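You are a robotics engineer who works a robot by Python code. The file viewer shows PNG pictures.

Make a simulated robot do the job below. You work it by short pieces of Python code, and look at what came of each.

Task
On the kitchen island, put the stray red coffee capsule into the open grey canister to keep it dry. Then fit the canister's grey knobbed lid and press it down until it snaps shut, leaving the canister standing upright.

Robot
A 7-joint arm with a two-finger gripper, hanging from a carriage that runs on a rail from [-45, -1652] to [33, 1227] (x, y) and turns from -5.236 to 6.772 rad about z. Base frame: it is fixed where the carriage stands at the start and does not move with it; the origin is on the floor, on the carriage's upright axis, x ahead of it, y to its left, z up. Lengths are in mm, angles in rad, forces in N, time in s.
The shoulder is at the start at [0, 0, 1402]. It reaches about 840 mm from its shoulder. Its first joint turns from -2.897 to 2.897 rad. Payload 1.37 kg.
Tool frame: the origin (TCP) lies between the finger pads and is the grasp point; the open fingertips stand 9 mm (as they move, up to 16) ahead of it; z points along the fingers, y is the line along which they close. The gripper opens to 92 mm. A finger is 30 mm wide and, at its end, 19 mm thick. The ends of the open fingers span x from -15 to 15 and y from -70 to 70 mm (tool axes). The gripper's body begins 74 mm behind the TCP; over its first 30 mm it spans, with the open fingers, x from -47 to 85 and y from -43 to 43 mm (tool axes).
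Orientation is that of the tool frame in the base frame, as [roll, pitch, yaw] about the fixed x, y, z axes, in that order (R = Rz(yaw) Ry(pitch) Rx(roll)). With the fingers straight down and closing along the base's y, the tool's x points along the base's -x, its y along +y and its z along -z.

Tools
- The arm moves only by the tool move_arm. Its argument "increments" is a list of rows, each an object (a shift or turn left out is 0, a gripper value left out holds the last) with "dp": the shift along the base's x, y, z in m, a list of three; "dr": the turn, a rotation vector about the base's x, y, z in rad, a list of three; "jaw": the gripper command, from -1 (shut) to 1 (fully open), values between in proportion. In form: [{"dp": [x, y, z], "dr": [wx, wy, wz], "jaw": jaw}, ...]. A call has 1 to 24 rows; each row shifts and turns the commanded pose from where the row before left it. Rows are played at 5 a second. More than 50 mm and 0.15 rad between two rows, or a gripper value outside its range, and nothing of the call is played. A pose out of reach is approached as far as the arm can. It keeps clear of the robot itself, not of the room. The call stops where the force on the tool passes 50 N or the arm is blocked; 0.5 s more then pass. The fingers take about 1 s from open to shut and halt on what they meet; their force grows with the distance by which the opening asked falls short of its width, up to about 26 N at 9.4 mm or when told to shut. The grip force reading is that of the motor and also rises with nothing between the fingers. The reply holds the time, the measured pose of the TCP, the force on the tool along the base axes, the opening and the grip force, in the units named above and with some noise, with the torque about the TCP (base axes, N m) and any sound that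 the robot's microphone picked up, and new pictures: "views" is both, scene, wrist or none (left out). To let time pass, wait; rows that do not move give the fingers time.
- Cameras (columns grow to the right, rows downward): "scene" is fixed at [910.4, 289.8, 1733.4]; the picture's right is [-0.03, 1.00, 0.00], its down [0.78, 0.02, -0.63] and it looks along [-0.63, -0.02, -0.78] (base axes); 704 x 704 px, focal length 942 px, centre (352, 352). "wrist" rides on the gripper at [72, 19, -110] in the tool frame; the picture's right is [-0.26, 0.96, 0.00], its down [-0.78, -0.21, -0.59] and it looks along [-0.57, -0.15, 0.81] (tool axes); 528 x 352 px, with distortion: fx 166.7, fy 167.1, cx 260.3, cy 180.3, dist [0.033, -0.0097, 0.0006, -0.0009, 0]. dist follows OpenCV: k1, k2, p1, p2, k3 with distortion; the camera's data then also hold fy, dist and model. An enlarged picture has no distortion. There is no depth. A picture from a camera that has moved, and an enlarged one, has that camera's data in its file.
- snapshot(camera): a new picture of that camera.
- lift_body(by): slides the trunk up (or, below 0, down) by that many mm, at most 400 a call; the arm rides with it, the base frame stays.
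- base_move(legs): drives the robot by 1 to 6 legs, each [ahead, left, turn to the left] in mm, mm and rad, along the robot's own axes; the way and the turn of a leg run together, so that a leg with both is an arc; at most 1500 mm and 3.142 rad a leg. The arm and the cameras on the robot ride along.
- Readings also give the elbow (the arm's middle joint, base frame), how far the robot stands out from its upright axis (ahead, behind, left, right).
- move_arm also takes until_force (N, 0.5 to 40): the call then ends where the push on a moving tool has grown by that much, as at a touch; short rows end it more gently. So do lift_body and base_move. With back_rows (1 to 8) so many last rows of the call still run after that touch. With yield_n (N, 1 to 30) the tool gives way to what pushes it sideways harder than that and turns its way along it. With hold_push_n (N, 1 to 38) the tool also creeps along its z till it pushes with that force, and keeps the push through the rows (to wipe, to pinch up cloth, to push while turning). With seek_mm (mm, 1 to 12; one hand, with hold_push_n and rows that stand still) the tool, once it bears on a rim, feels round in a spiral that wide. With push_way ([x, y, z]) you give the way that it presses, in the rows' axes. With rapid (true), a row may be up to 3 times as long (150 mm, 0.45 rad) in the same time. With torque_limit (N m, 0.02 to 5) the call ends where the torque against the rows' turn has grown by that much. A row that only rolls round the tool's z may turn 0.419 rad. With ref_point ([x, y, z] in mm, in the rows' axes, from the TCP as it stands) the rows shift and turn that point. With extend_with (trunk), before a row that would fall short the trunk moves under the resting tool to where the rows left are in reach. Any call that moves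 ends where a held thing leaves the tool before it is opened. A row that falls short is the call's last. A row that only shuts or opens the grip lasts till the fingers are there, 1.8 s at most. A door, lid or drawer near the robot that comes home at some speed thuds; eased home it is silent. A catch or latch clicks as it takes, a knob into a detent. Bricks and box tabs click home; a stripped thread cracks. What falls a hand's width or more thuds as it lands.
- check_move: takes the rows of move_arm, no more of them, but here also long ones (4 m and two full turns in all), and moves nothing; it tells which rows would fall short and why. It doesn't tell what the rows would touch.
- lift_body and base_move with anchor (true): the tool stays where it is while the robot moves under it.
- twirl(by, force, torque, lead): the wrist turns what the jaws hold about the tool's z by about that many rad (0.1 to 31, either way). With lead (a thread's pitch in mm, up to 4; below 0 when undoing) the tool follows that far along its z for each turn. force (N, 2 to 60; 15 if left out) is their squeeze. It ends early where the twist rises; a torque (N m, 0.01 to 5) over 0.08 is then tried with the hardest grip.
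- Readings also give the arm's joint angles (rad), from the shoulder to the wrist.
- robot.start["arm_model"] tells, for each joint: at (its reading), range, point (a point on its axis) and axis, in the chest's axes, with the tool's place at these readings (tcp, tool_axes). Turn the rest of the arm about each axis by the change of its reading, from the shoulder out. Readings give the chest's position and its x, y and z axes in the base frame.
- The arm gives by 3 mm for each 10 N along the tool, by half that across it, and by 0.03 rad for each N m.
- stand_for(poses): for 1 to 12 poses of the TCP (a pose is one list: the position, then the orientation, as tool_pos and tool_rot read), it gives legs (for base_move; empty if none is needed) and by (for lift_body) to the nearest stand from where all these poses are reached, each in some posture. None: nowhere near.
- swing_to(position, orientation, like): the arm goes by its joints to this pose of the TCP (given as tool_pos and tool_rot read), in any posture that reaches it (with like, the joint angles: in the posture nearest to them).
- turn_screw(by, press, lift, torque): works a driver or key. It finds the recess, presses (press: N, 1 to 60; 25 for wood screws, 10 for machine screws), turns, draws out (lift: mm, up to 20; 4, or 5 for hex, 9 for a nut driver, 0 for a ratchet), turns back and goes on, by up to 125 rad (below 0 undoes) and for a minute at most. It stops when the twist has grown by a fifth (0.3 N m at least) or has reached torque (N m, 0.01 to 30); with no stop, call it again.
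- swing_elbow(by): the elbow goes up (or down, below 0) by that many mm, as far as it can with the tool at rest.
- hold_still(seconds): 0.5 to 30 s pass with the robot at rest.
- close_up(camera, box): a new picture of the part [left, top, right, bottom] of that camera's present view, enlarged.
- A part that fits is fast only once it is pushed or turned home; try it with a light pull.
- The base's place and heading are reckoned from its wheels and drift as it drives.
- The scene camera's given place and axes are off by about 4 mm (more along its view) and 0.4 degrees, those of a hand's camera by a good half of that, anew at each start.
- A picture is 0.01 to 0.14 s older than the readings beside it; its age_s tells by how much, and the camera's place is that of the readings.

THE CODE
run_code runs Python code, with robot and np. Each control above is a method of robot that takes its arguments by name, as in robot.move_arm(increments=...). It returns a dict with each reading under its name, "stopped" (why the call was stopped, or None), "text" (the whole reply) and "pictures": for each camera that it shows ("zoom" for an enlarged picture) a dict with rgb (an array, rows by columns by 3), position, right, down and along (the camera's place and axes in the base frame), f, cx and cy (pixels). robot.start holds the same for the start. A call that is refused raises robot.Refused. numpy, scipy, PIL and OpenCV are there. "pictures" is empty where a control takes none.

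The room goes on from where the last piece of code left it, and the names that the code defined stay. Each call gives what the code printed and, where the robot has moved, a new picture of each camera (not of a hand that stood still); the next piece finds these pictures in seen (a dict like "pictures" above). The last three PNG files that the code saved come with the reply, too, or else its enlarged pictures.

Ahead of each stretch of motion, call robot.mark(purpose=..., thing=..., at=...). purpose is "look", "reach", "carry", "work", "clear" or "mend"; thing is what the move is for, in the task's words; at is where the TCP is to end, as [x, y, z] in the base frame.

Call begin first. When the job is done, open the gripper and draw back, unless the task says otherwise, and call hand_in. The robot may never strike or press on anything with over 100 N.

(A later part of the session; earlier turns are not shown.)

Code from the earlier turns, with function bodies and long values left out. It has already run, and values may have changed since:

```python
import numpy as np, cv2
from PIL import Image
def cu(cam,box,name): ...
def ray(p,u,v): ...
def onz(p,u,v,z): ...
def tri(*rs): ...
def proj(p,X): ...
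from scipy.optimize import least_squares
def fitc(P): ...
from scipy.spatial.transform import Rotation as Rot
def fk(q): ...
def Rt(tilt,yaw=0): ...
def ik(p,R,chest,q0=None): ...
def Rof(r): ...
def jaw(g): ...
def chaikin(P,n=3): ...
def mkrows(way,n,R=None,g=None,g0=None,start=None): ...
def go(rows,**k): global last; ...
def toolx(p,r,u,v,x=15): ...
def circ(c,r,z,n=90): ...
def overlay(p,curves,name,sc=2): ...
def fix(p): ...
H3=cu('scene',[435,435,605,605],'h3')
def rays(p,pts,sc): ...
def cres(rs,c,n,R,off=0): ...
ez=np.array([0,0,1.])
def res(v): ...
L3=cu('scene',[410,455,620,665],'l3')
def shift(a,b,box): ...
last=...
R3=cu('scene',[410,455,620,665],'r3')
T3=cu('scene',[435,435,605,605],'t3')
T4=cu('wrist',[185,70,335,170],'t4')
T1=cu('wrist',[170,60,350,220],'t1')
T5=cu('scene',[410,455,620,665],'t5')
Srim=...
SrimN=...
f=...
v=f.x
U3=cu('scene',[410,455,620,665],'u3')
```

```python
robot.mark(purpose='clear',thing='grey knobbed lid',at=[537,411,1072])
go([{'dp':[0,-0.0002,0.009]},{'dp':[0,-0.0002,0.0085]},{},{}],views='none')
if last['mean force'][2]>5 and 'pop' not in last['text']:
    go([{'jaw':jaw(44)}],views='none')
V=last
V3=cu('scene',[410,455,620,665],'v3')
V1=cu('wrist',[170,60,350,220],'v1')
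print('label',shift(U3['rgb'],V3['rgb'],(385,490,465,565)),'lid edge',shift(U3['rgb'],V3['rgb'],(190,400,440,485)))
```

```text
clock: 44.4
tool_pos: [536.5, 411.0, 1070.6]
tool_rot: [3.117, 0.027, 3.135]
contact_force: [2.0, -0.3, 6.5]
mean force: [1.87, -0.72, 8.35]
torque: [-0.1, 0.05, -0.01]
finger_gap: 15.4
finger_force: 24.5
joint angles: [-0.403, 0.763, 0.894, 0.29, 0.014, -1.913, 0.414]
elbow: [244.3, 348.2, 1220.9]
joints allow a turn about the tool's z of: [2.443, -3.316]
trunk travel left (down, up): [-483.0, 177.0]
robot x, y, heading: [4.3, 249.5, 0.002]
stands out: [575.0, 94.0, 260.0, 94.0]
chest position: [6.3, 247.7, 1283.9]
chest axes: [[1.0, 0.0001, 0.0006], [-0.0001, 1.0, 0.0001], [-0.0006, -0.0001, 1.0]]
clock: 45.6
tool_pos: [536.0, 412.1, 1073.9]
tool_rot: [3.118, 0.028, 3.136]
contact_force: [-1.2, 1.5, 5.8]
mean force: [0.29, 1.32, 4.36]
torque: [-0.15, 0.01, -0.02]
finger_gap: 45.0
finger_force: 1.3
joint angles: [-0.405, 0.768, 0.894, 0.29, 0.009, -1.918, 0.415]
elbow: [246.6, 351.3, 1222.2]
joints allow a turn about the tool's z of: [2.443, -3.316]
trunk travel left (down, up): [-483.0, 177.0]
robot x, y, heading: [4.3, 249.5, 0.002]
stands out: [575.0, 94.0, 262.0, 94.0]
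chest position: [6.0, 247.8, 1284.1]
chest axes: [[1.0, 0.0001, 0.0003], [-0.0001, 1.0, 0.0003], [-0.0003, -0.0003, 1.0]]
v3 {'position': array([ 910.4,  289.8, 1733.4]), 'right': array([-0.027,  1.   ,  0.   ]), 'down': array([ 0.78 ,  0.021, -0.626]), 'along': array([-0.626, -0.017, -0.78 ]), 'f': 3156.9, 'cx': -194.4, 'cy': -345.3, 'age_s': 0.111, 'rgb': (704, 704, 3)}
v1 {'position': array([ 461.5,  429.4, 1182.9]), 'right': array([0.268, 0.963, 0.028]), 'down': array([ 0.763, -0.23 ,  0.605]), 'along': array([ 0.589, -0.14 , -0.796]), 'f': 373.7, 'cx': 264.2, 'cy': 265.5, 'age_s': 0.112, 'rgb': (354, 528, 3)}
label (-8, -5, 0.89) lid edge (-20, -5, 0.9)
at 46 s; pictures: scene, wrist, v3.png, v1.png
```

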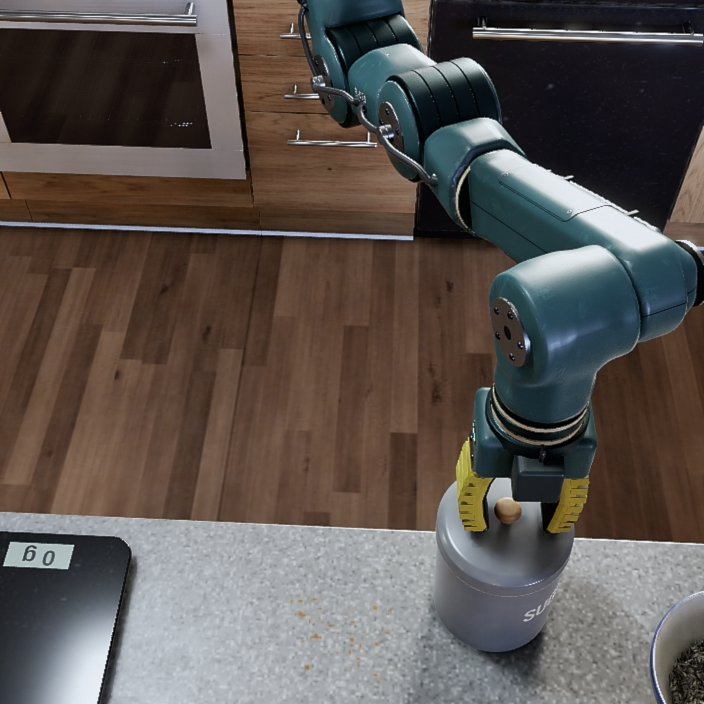

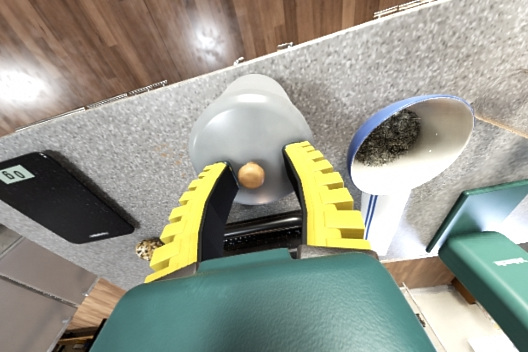

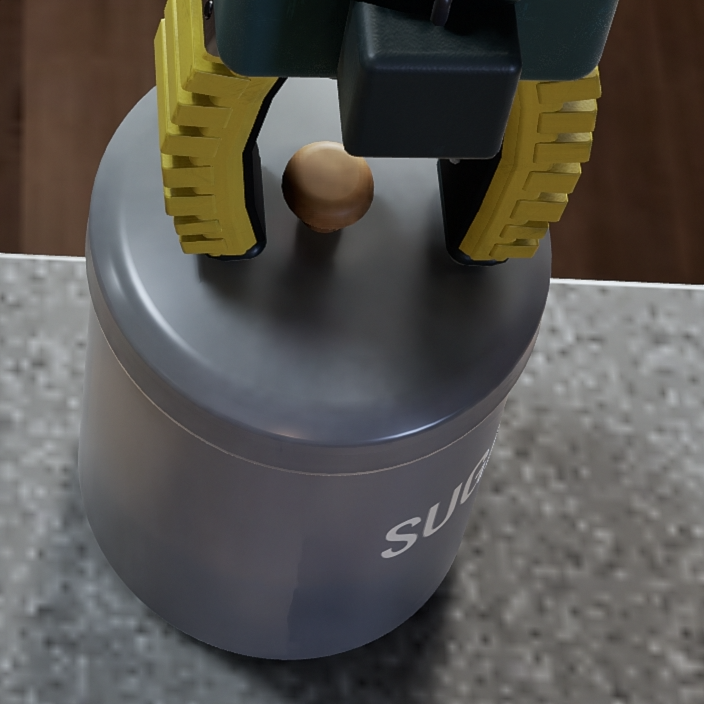

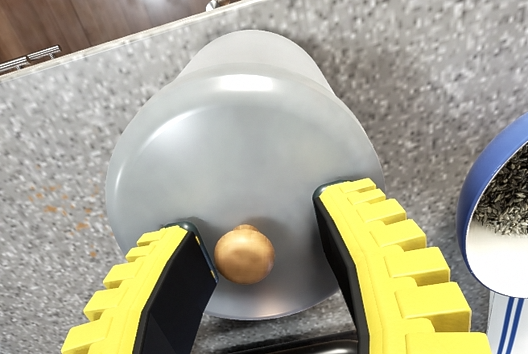

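```python
pre=[{'dp':[0.0002,0.0012,0.001]},{'dp':[0.0001,0.0012,0.001]},{'dp':[0,0.0008,0.0015]},{'dp':[0,0,0.002]},{'dp':[0,-0.001,0.004]},{'dp':[0,-0.002,0.009]},{'dp':[0,0,0.016]}]
w=Rot.from_matrix(Rt(0.2)@Rof(last).T).as_rotvec()
post=[{'dp':list(d),'dr':[float(x) for x in w*a]} for d,a in (((-0.004,-0.001,0.02),0.3),((-0.009,-0.003,0.018),0.4),((-0.008,-0.002,0.01),0.3))]
t=robot.check_move(increments=pre+post)['text'];print(t)
robot.mark(purpose='clear',thing='grey knobbed lid',at=[515,406,1154])
go(pre+post if t.startswith('every') else pre,views='none')
Y3=cu('scene',[410,455,620,665],'y3')
Y1=cu('wrist',[190,40,340,180],'y1')
for nm,ref,dx in (('vs pressed home',U3,-14),('vs snapped first time',L3,0),('vs unsnapped',R3,0)):
    print(nm,'label',shift(ref['rgb'],Y3['rgb'],(400+dx,490,480+dx,565)),'lid edge',shift(ref['rgb'],Y3['rgb'],(200+dx,400,450+dx,485)))
```

```text
every row is in reach
clock: 48.1
tool_pos: [513.4, 405.0, 1148.7]
tool_rot: [-3.14, 0.189, -3.135]
contact_force: [0.5, 0.2, 0.5]
torque: [-0.04, 0.04, 0.02]
finger_gap: 45.0
finger_force: 2.4
joint angles: [-0.447, 0.593, 1.197, 0.387, -0.091, -2.004, 0.394]
elbow: [214.2, 350.0, 1225.3]
joints allow a turn about the tool's z of: [2.618, -3.316]
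trunk travel left (down, up): [-483.0, 177.0]
robot x, y, heading: [4.2, 249.5, 0.002]
stands out: [538.0, 94.0, 259.0, 94.0]
chest position: [6.5, 247.7, 1285.8]
chest axes: [[1.0, 0.0, 0.0], [0.0, 1.0, 0.0], [0.0, 0.0, 1.0]]
y3 {'position': array([ 910.4,  289.8, 1733.4]), 'right': array([-0.027,  1.   ,  0.   ]), 'down': array([ 0.78 ,  0.021, -0.626]), 'along': array([-0.626, -0.017, -0.78 ]), 'f': 3156.9, 'cx': -194.4, 'cy': -345.3, 'age_s': 0.103, 'rgb': (704, 704, 3)}
y1 {'position': array([ 423.4,  424. , 1243.3]), 'right': array([0.251, 0.967, 0.046]), 'down': array([ 0.657, -0.205,  0.725]), 'along': array([ 0.711, -0.151, -0.687]), 'f': 429.8, 'cx': 251.7, 'cy': 354.9, 'age_s': 0.104, 'rgb': (354, 528, 3)}
vs pressed home label (-1, 0, 0.99) lid edge (0, -1, 0.85)
vs snapped first time label (-14, 3, 0.97) lid edge (-15, 3, 0.95)
vs unsnapped label (-15, 3, 0.98) lid edge (-16, 6, 0.96)
at 48 s; pictures: scene, wrist, y3.png, y1.png
```

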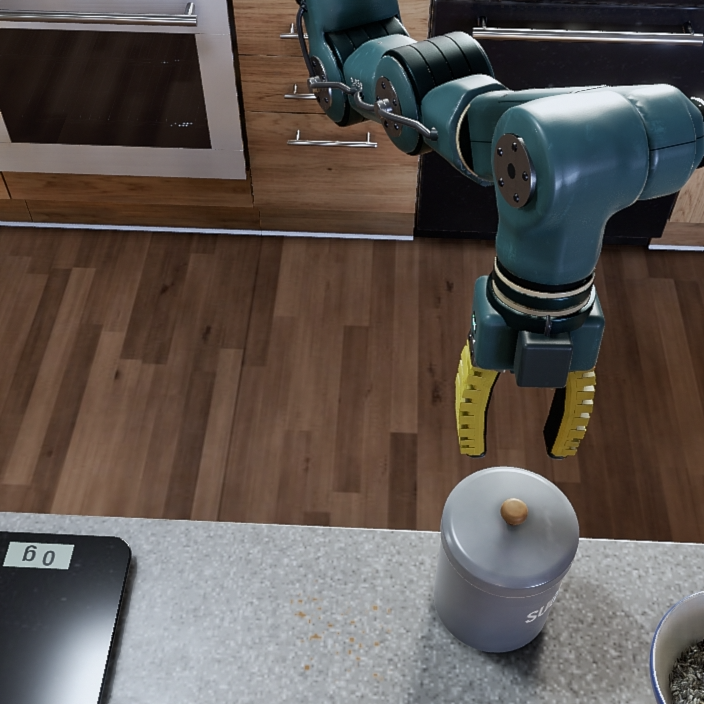

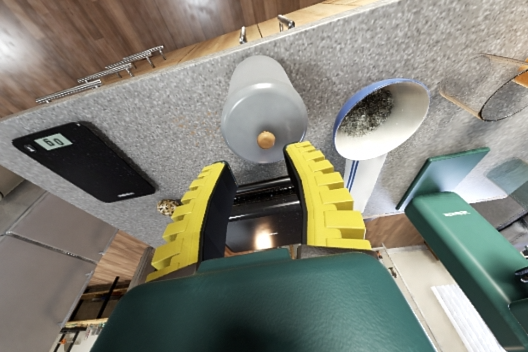

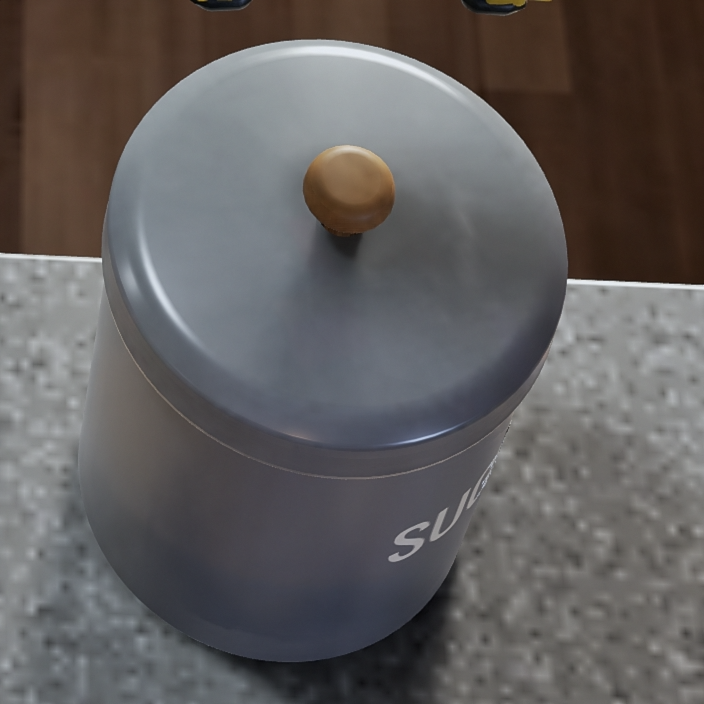

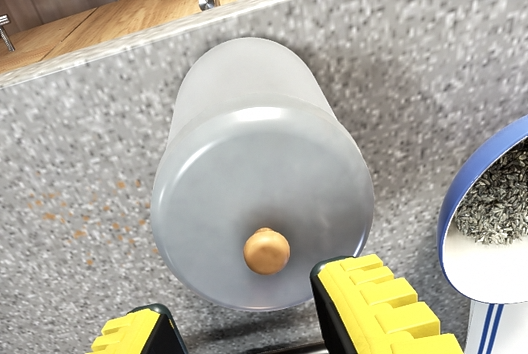

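Request:
hand_in()

```text
Handed in.
```

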